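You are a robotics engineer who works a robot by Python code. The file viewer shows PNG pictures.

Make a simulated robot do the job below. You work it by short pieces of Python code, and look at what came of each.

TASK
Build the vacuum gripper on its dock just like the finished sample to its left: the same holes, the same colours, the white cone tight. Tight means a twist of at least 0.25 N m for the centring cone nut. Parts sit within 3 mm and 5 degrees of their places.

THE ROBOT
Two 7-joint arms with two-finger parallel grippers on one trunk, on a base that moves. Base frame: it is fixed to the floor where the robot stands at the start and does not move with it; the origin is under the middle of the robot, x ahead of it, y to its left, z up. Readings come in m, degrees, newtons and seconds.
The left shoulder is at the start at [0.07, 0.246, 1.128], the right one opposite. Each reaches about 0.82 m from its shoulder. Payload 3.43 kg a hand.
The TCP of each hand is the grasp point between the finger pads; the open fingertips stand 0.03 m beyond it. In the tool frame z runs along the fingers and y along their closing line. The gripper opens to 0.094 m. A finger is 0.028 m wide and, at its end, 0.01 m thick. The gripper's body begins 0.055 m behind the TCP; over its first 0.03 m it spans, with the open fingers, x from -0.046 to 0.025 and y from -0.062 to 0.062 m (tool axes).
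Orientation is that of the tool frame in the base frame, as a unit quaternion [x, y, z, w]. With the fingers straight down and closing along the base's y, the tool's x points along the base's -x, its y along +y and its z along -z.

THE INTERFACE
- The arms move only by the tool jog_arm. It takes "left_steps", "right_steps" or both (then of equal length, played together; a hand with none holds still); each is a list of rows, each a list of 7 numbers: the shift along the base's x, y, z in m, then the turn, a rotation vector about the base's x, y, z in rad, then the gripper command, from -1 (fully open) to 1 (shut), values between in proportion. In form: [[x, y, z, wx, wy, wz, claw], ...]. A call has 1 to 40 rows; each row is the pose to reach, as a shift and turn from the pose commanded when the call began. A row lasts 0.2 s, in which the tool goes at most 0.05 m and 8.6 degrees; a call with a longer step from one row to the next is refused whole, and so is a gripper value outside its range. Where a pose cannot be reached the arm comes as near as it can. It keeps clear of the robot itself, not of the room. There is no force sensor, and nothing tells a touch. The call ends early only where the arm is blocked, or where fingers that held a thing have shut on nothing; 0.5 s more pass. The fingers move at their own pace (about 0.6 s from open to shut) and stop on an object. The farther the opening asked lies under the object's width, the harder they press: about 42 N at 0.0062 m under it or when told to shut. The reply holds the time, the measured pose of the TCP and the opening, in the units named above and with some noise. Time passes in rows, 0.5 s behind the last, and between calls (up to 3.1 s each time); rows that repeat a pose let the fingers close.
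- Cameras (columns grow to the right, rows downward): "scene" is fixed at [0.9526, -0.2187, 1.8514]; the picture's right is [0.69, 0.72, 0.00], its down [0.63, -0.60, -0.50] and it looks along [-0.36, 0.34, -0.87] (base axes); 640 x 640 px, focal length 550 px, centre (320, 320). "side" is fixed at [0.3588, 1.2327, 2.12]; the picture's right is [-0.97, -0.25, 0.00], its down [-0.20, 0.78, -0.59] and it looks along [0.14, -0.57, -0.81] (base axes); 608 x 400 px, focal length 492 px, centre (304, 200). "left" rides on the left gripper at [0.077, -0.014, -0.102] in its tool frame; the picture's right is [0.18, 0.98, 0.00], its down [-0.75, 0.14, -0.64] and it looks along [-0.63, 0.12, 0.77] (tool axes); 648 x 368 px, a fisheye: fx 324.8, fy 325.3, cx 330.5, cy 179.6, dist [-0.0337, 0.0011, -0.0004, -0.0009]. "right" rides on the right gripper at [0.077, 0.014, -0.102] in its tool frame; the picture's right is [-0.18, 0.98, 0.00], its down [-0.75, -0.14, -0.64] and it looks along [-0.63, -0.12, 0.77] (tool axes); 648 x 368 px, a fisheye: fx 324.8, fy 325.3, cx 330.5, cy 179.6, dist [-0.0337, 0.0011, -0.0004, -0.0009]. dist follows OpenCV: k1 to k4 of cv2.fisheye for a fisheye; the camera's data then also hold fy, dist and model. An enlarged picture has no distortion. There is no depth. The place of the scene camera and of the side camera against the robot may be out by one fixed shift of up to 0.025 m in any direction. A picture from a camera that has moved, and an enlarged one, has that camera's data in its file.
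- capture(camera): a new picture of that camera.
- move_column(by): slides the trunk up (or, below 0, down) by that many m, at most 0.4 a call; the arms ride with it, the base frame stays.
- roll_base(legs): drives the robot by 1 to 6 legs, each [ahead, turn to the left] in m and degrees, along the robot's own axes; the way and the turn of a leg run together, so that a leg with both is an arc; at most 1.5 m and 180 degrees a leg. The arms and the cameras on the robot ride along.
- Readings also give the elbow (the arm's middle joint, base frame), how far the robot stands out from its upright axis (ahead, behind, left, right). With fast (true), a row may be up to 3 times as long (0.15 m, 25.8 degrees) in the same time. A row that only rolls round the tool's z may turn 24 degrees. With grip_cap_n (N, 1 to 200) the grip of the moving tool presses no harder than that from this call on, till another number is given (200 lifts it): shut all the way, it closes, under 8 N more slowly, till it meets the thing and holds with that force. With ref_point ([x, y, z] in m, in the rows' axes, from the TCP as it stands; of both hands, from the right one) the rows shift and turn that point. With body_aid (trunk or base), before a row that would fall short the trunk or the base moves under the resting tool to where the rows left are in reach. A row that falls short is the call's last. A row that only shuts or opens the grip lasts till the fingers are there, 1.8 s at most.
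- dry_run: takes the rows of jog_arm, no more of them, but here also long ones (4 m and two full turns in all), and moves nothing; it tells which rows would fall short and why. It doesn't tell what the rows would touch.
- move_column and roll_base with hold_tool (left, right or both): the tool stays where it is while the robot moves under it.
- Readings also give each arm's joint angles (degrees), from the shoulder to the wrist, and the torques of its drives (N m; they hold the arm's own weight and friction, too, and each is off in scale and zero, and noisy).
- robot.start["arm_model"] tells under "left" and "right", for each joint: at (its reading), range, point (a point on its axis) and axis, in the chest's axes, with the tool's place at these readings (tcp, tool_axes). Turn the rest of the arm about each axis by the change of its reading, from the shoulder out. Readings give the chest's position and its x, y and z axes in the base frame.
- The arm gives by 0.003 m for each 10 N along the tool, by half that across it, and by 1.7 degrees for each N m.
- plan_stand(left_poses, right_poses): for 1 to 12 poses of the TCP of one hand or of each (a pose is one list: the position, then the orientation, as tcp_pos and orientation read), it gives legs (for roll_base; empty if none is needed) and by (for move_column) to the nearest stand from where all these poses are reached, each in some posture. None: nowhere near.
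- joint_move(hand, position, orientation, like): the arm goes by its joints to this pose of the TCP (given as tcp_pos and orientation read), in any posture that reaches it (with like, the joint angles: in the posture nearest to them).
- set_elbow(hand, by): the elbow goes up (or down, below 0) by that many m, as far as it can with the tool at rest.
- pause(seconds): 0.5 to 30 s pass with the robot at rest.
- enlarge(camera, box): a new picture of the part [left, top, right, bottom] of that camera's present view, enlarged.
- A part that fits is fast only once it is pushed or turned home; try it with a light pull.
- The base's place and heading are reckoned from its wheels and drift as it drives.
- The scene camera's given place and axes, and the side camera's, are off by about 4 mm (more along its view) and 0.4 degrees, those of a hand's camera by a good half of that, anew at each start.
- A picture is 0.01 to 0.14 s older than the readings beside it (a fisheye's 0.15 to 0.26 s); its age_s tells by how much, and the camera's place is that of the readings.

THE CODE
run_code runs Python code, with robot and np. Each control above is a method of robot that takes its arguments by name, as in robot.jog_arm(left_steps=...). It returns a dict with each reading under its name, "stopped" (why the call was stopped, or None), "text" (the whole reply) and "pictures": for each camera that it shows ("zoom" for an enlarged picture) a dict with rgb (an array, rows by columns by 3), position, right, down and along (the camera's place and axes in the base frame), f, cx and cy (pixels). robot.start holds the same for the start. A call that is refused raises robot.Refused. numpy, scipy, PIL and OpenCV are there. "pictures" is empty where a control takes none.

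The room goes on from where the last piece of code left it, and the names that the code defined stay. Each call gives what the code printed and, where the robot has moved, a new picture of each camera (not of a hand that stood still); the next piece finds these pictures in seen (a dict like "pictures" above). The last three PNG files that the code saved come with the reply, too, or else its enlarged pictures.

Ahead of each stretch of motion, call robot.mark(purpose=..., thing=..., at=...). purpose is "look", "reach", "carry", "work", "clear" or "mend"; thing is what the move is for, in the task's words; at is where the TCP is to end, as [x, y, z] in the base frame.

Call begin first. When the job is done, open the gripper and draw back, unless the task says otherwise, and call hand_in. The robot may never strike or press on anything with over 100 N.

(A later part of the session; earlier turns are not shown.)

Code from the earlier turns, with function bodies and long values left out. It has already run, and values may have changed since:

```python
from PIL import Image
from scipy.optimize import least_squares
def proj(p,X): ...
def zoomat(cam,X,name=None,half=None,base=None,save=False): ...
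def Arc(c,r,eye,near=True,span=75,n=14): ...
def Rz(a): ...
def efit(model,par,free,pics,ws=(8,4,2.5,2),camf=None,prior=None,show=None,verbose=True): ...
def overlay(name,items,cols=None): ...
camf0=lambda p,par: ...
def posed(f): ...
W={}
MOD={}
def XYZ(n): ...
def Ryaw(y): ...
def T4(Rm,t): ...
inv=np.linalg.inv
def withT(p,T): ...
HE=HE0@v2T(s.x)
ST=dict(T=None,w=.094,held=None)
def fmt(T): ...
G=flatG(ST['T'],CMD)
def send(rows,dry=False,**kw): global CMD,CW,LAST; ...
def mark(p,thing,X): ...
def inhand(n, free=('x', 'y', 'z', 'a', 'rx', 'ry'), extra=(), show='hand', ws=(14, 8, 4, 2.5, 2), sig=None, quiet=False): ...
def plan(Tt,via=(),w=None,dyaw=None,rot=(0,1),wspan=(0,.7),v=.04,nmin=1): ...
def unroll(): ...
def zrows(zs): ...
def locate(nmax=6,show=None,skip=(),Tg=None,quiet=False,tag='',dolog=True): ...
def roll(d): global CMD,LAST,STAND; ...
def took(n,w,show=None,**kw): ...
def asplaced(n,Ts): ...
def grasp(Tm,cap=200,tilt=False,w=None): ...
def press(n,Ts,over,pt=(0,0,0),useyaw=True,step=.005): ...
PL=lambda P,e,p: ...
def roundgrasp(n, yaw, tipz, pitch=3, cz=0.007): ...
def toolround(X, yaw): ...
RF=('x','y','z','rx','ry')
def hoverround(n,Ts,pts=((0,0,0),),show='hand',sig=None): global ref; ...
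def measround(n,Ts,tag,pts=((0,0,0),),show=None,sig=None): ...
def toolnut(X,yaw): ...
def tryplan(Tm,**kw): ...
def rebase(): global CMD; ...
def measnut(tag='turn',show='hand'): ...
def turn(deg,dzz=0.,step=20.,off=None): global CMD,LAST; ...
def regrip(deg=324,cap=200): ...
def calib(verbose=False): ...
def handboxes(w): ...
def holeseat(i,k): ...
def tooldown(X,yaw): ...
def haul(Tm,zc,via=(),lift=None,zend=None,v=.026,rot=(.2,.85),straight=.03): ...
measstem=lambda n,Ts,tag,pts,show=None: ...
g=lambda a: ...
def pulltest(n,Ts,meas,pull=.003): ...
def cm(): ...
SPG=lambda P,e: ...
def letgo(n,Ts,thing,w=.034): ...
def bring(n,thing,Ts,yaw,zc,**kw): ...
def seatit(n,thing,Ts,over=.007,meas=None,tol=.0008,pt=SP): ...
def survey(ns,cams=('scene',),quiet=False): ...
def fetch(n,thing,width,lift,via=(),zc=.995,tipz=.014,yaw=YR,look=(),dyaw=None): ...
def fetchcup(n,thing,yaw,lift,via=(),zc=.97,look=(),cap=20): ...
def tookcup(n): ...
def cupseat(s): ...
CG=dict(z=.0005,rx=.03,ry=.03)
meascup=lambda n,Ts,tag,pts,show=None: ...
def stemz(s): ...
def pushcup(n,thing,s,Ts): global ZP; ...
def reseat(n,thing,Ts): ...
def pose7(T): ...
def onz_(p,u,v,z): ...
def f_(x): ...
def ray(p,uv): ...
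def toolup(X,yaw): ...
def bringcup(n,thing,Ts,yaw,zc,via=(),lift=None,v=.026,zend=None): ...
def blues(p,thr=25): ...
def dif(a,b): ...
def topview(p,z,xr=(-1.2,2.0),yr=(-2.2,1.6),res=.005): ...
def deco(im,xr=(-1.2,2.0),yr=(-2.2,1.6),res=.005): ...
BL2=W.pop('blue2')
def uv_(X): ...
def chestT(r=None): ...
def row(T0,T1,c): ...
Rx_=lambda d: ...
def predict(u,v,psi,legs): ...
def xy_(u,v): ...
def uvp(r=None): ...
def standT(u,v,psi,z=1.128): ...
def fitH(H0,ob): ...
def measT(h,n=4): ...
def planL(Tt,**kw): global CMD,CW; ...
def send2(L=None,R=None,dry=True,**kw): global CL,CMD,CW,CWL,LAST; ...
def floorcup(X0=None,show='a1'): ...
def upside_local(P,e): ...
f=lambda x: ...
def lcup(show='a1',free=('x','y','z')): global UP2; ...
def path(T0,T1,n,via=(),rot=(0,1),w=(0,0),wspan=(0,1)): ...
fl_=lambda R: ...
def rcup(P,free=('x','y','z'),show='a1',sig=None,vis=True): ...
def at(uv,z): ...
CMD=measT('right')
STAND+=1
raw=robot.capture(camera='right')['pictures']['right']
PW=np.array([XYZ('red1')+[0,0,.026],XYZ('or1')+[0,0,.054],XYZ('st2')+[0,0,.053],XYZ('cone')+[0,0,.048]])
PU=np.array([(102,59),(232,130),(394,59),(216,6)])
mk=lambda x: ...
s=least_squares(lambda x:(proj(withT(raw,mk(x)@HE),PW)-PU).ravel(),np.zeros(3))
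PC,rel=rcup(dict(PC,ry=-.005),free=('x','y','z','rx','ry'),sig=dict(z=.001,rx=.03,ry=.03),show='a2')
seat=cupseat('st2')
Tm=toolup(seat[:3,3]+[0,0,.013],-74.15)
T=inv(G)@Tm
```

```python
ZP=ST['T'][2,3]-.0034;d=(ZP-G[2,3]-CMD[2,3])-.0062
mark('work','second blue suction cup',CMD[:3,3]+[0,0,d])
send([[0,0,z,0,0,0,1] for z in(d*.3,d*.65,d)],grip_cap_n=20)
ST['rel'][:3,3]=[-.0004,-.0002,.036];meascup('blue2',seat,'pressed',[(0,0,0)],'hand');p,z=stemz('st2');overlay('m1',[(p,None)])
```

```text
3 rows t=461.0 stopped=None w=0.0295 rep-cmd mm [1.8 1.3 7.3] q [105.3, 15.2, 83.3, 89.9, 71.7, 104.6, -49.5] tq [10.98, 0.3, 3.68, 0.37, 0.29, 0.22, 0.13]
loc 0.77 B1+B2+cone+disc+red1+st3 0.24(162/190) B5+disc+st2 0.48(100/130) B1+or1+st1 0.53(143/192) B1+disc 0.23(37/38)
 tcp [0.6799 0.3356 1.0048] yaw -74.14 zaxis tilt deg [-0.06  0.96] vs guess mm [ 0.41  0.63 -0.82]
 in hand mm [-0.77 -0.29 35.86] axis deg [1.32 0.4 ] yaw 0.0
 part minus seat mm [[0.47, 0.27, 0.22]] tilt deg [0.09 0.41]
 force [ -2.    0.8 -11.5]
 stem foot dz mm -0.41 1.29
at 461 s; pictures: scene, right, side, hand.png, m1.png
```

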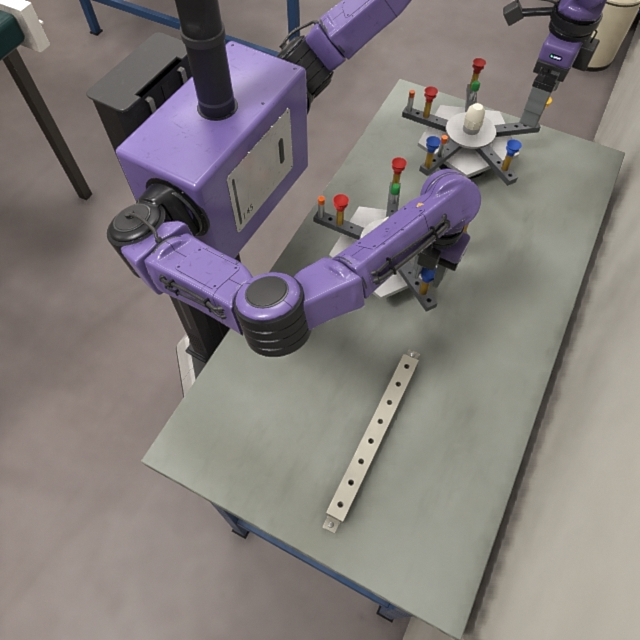

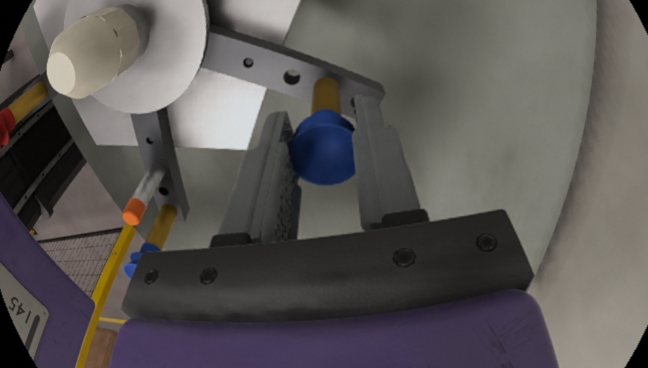

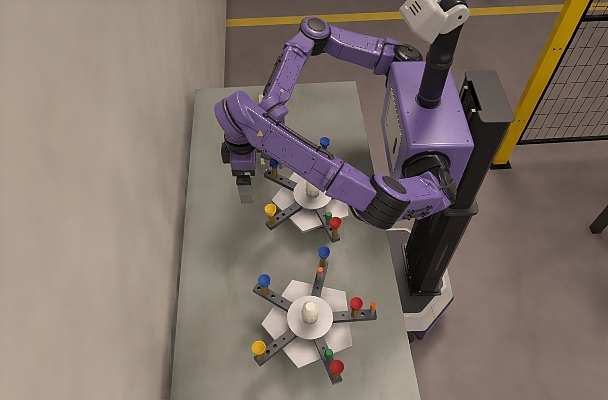

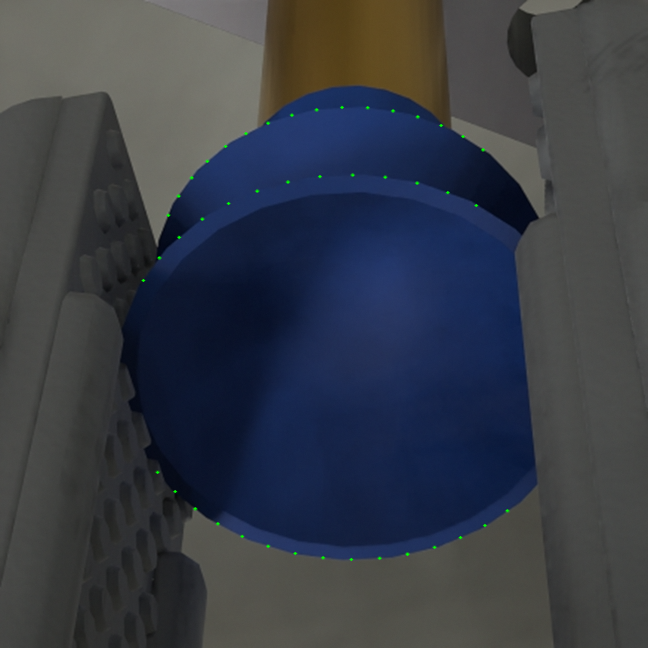

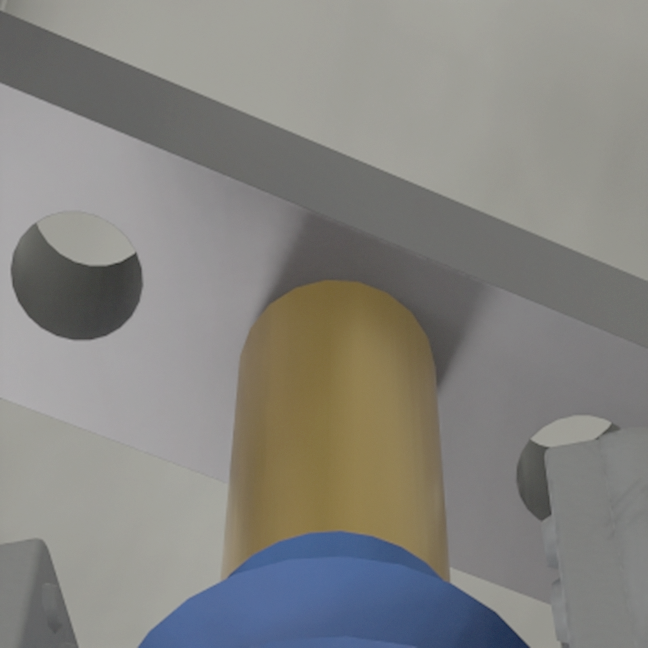

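```python
letgo('blue2',seat,'second blue suction cup',w=.055)
T=inv(G)@T4(Ryaw(-80),np.array([.70,.06,1.13]));mark('clear','vacuum gripper',T[:3,3])
send(plan(T,via=[CMD[:3,3]+[0,0,.115]],rot=(.3,1),w=.094,wspan=(.15,.6)),dry=True);
```

```text
2 rows t=461.9 stopped=None w=0.0547 rep-cmd mm [0.3 0.5 0.1] q [105.4, 15.2, 83.2, 90.0, 71.8, 104.7, -49.4] tq [16.79, 0.92, 7.26, -1.52, -0.03, 0.13, 0.04]
12 rows t=464.8 stopped=None w=0.0942 rep-cmd mm [ 1.1  0.7 -0.4] q [131.5, 61.6, 75.8, 113.1, 70.5, 129.2, -78.5] tq [10.82, -4.19, 6.68, -2.29, 0.03, -0.02, 0.1]
at 465 s; pictures: scene, right, side
```

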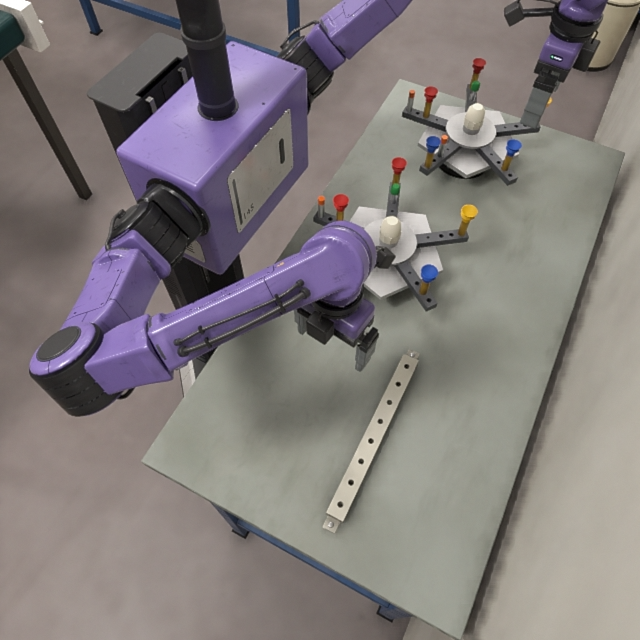

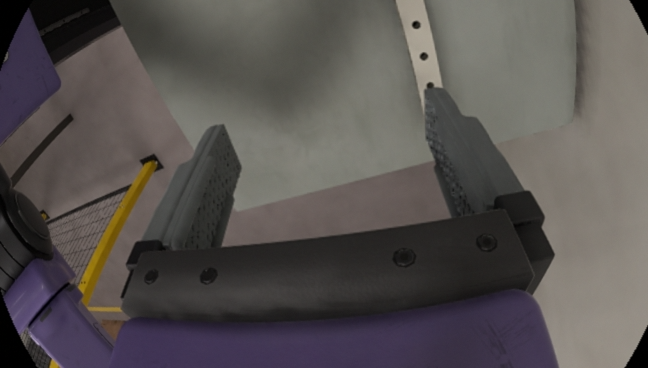

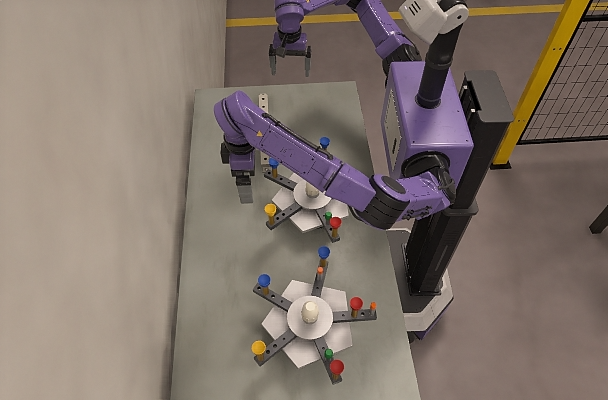

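```python
ims=[zoomat('scene',(.55,.376,.94),half=100),zoomat('scene',(.465,.76,.94),half=88)]
Image.fromarray(np.hstack([p['rgb'] for p in ims])).save('a1.png')
survey(['B1','B2','B3','B4','B5','st1','st2','st3','st4','st5','or1','or2','green','blue1','blue2','red1','red2','yellow','cone','sb1','sb2','sy','sr1','sr2'],('scene','side'))
dc=XYZ('dock');a0=W['dock']['a']
for n,i,h in(('st5',0,.072),('yellow',0,.072),('st4',1,.072),('red2',1,.072),('green',1,.028),('st3',2,.028),('red1',2,.028),('or2',2,.072),('st1',3,.072),('blue1',3,.072),('or1',3,.028),('st2',4,.05),('blue2',4,.05)):
    a=a0+np.radians(72*i);X=dc[:2]+(.085+h)*np.array([np.cos(a),np.sin(a)]);print(n,'off ideal mm',((XYZ(n)[:2]-X)*1000).round(1),'tilt',np.degrees(np.hypot(W[n]['rx'],W[n]['ry'])).round(1))
for n in('blue1','blue2','red1','red2','yellow','sb1','sb2','sy'):
    p=camf0(zoomat('scene',XYZ(n),half=30),0);m=lambda P,e,p:MOD[n](P,e)
    r=efit(m,W[n],['x','y','z','rx','ry'],[p],ws=(4,2),prior=dict(x=(W[n]['x'],.0002),y=(W[n]['y'],.0002)),verbose=False);print(n,'z %.4f'%r['z'],'tilt %.1f'%np.degrees(np.hypot(r['rx'],r['ry'])),'med %.2f'%r['_med'])
A_=np.array([XYZ(n)[:2] for n in('blue1','blue2','yellow','red2','red1')]);B_=np.array([XYZ(n)[:2] for n in('sb1','sb2','sy','sr1','sr2')]);D_=B_-A_;print('pattern vs sample mm',((D_-D_.mean(0))*1000).round(1).tolist())
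ims=[zoomat('scene',XYZ(n)+[0,0,-.01],half=28) for n in('blue2','sb2')]+[zoomat('scene',X,half=28) for X in((.5505,.3757,.96),(.5505+D_.mean(0)[0],.3757+D_.mean(0)[1],.96))]
Image.fromarray(np.vstack([np.hstack([p['rgb'] for p in ims[:2]]),np.hstack([p['rgb'] for p in ims[2:]])])).save('a2.png')
```

```text
B1 hidden
  B2 hidden
  B3 hidden
  B4 1 shift [-0.07, 0.02, -0.14] med 0.14
  B5 2 shift [-0.03, 0.08, 0.1] med 0.18
  st1 hidden
  st2 1 shift [0.21, 0.31, -21.22, -0.0] med 0.24
  st3 hidden
  st4 hidden
  st5 hidden
  or1 hidden
  or2 1 shift [-0.04, 0.16, 0.12, 0.04] med 0.20
  green 2 shift [0.03, -0.04, -1.61, -1.14] med 0.13
  blue1 1 shift [-0.0, -0.0] med 0.08
  blue2 2 shift [0.11, 0.16] med 0.18
  red1 1 shift [-0.03, 0.07] med 0.09
  red2 2 shift [-0.03, 0.03] med 0.14
  yellow 1 shift [0.08, -0.24] med 0.10
  cone 1 shift [-0.22, 0.18] med 0.16
  sb1 2 shift [-0.04, 0.08] med 0.12
  sb2 2 shift [-0.05, 0.11] med 0.09
  sy 1 shift [-0.03, 0.11] med 0.18
  sr1 2 shift [-0.06, 0.07] med 0.12
  sr2 2 shift [-0.04, 0.08] med 0.11
st5 off ideal mm [-0.4 -0.1] tilt 0.1
yellow off ideal mm [-0.7  0.3] tilt 0.0
st4 off ideal mm [-0.6 -0.9] tilt 0.3
red2 off ideal mm [-0.9 -0.4] tilt 0.0
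green off ideal mm [-0.2 -0.6] tilt 0.4
st3 off ideal mm [0.  0.6] tilt 0.1
red1 off ideal mm [-0.1  0.8] tilt 0.0
or2 off ideal mm [0.2 0.5] tilt 0.1
st1 off ideal mm [-0.5  0.3] tilt 0.3
blue1 off ideal mm [-0.9 -0.3] tilt 0.0
or1 off ideal mm [-0.1  0.5] tilt 0.4
st2 off ideal mm [0.1 0.4] tilt 1.2
blue2 off ideal mm [0.4 0.3] tilt 0.0
blue1 z 0.9689 tilt 1.7 med 0.68
blue2 z 0.9724 tilt 0.5 med 0.18
red1 z 0.9688 tilt 0.0 med 0.13
red2 z 0.9683 tilt 0.5 med 0.12
yellow z 0.9687 tilt 0.3 med 0.13
sb1 z 0.9694 tilt 0.1 med 0.11
sb2 z 0.9694 tilt 0.1 med 0.10
sy z 0.9695 tilt 0.3 med 0.11
pattern vs sample mm [[0.5, 0.4], [-0.9, -0.2], [0.3, -0.1], [0.5, 0.6], [-0.4, -0.7]]
at 465 s; pictures: a1.png, a2.png
```

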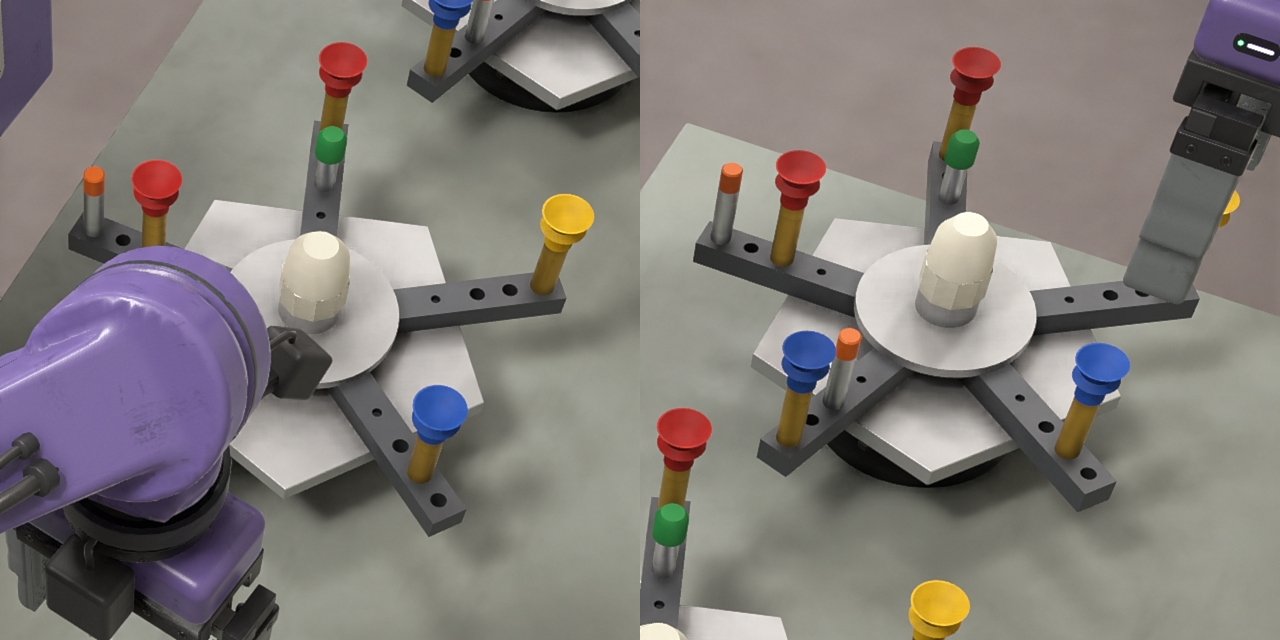

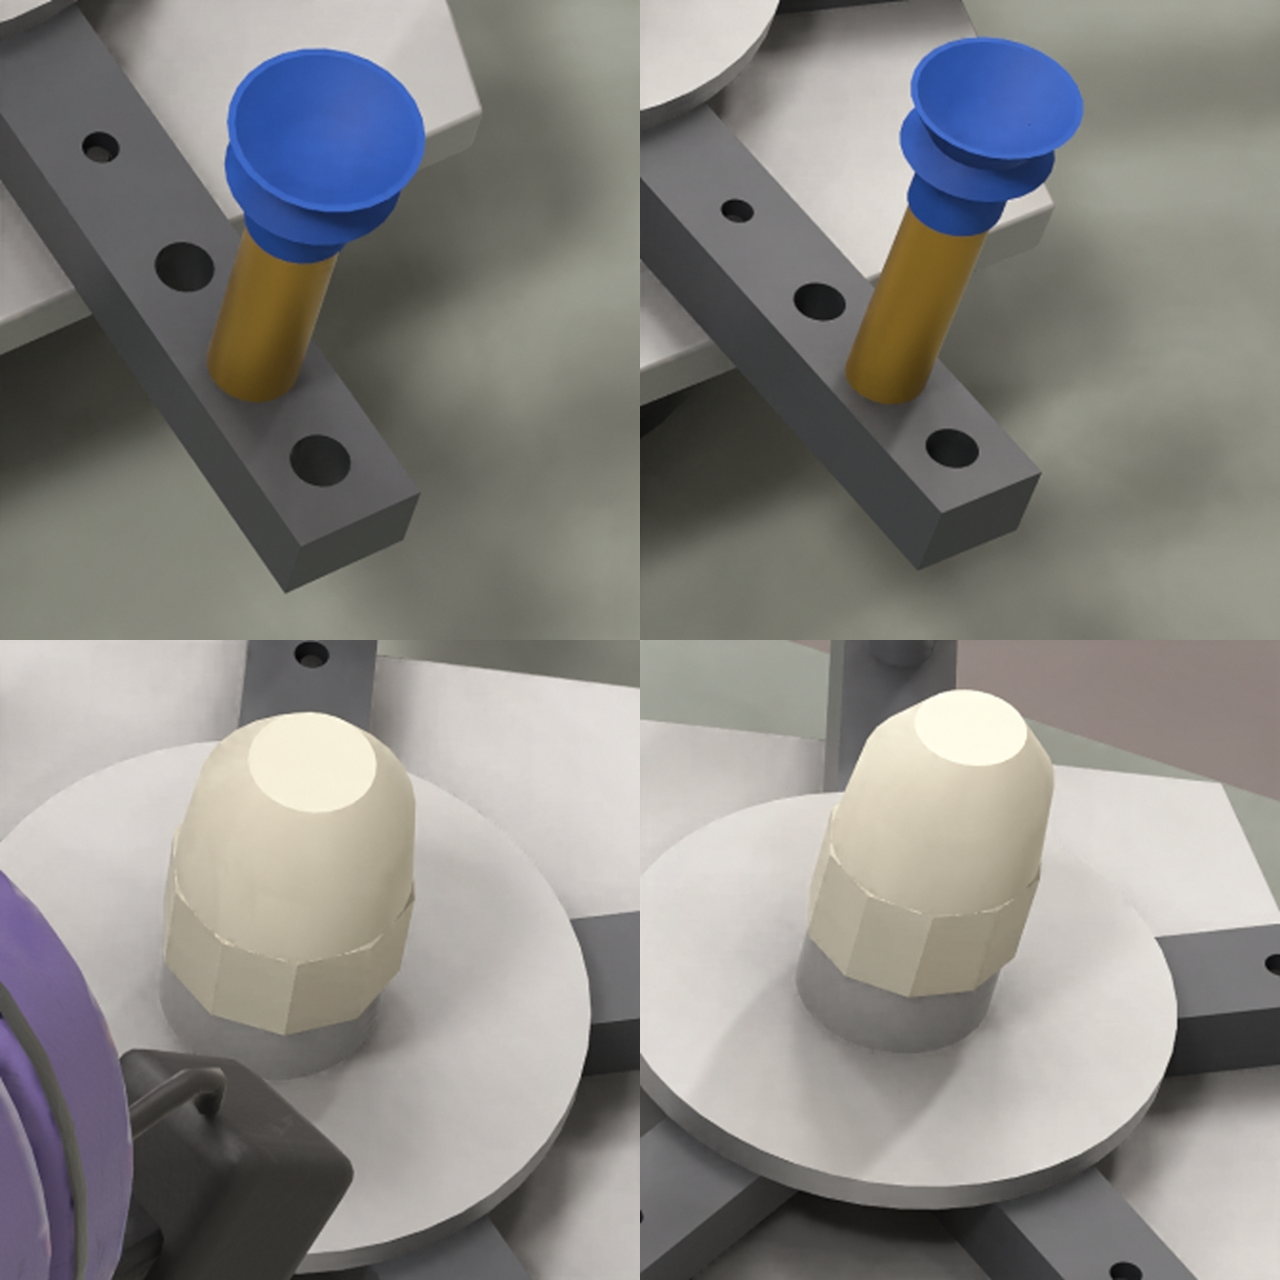

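```python
W['blue2'].update(R=.016,Rb=.0143);out=[]
for n in('blue2','sb2','yellow','red2'):
    pp=[camf0(zoomat(c,XYZ(n),half=30),0) for c in('scene','side')];m=lambda P,e,p:MOD[n](P,e)
    r=efit(m,W[n],['x','y','z','R','Rb'],pp,ws=(6,4,2),verbose=False);r1=efit(m,W[n],['x','y','z'],pp[:1],ws=(4,2),prior=dict(x=(W[n]['x'],.0002),y=(W[n]['y'],.0002)),verbose=False)
    print(n,'two views %.4f %.4f z %.4f R %.5f med %.2f'%(r['x'],r['y'],r['z'],r['R'],r['_med']),'| scene only z %.4f'%r1['z'])
    if n=='blue2': out+=[(p,proj(p,m(r,p['position'],p)[:,0])) for p in pp]
P=dict(W['st2'],x=.67915,y=.3351,rx=0.,ry=0.);p=out[0][0]
r=efit(posed(lambda P,e:Arc((0,0,0),P['r'],e,True,70,24)),P,['z'],[p],ws=(8,4,2),verbose=False);print('stem foot z %.4f (bar top 0.9238)'%r['z'],r['_med'])
overlay('a1',out)
```

```text
blue2 two views 0.6797 0.3353 z 0.9688 R 0.01598 med 0.13 | scene only z 0.9687
sb2 two views 0.5937 0.7177 z 0.9695 R 0.01598 med 0.11 | scene only z 0.9694
yellow two views 0.6410 0.5038 z 0.9688 R 0.01599 med 0.12 | scene only z 0.9688
red2 two views 0.4563 0.5016 z 0.9685 R 0.01596 med 0.17 | scene only z 0.9684
stem foot z 0.9239 (bar top 0.9238) 1.0663254397977495
at 465 s; pictures: a1.png
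```

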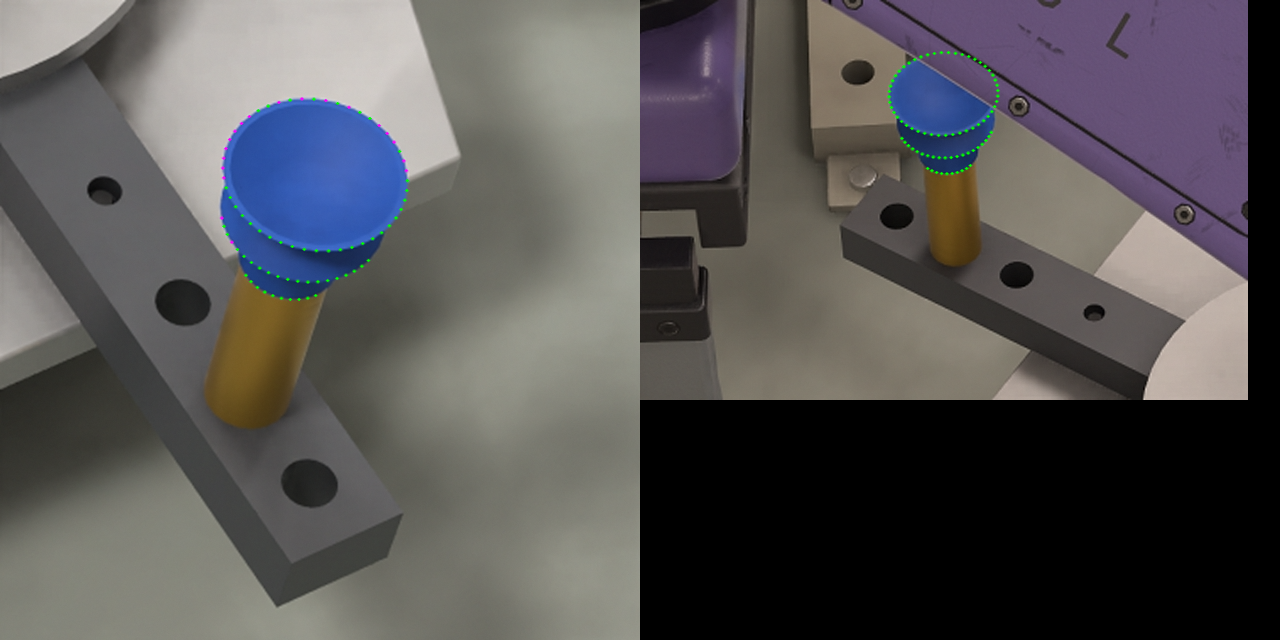

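Request:
hand_in()

```text
Handed in.
```

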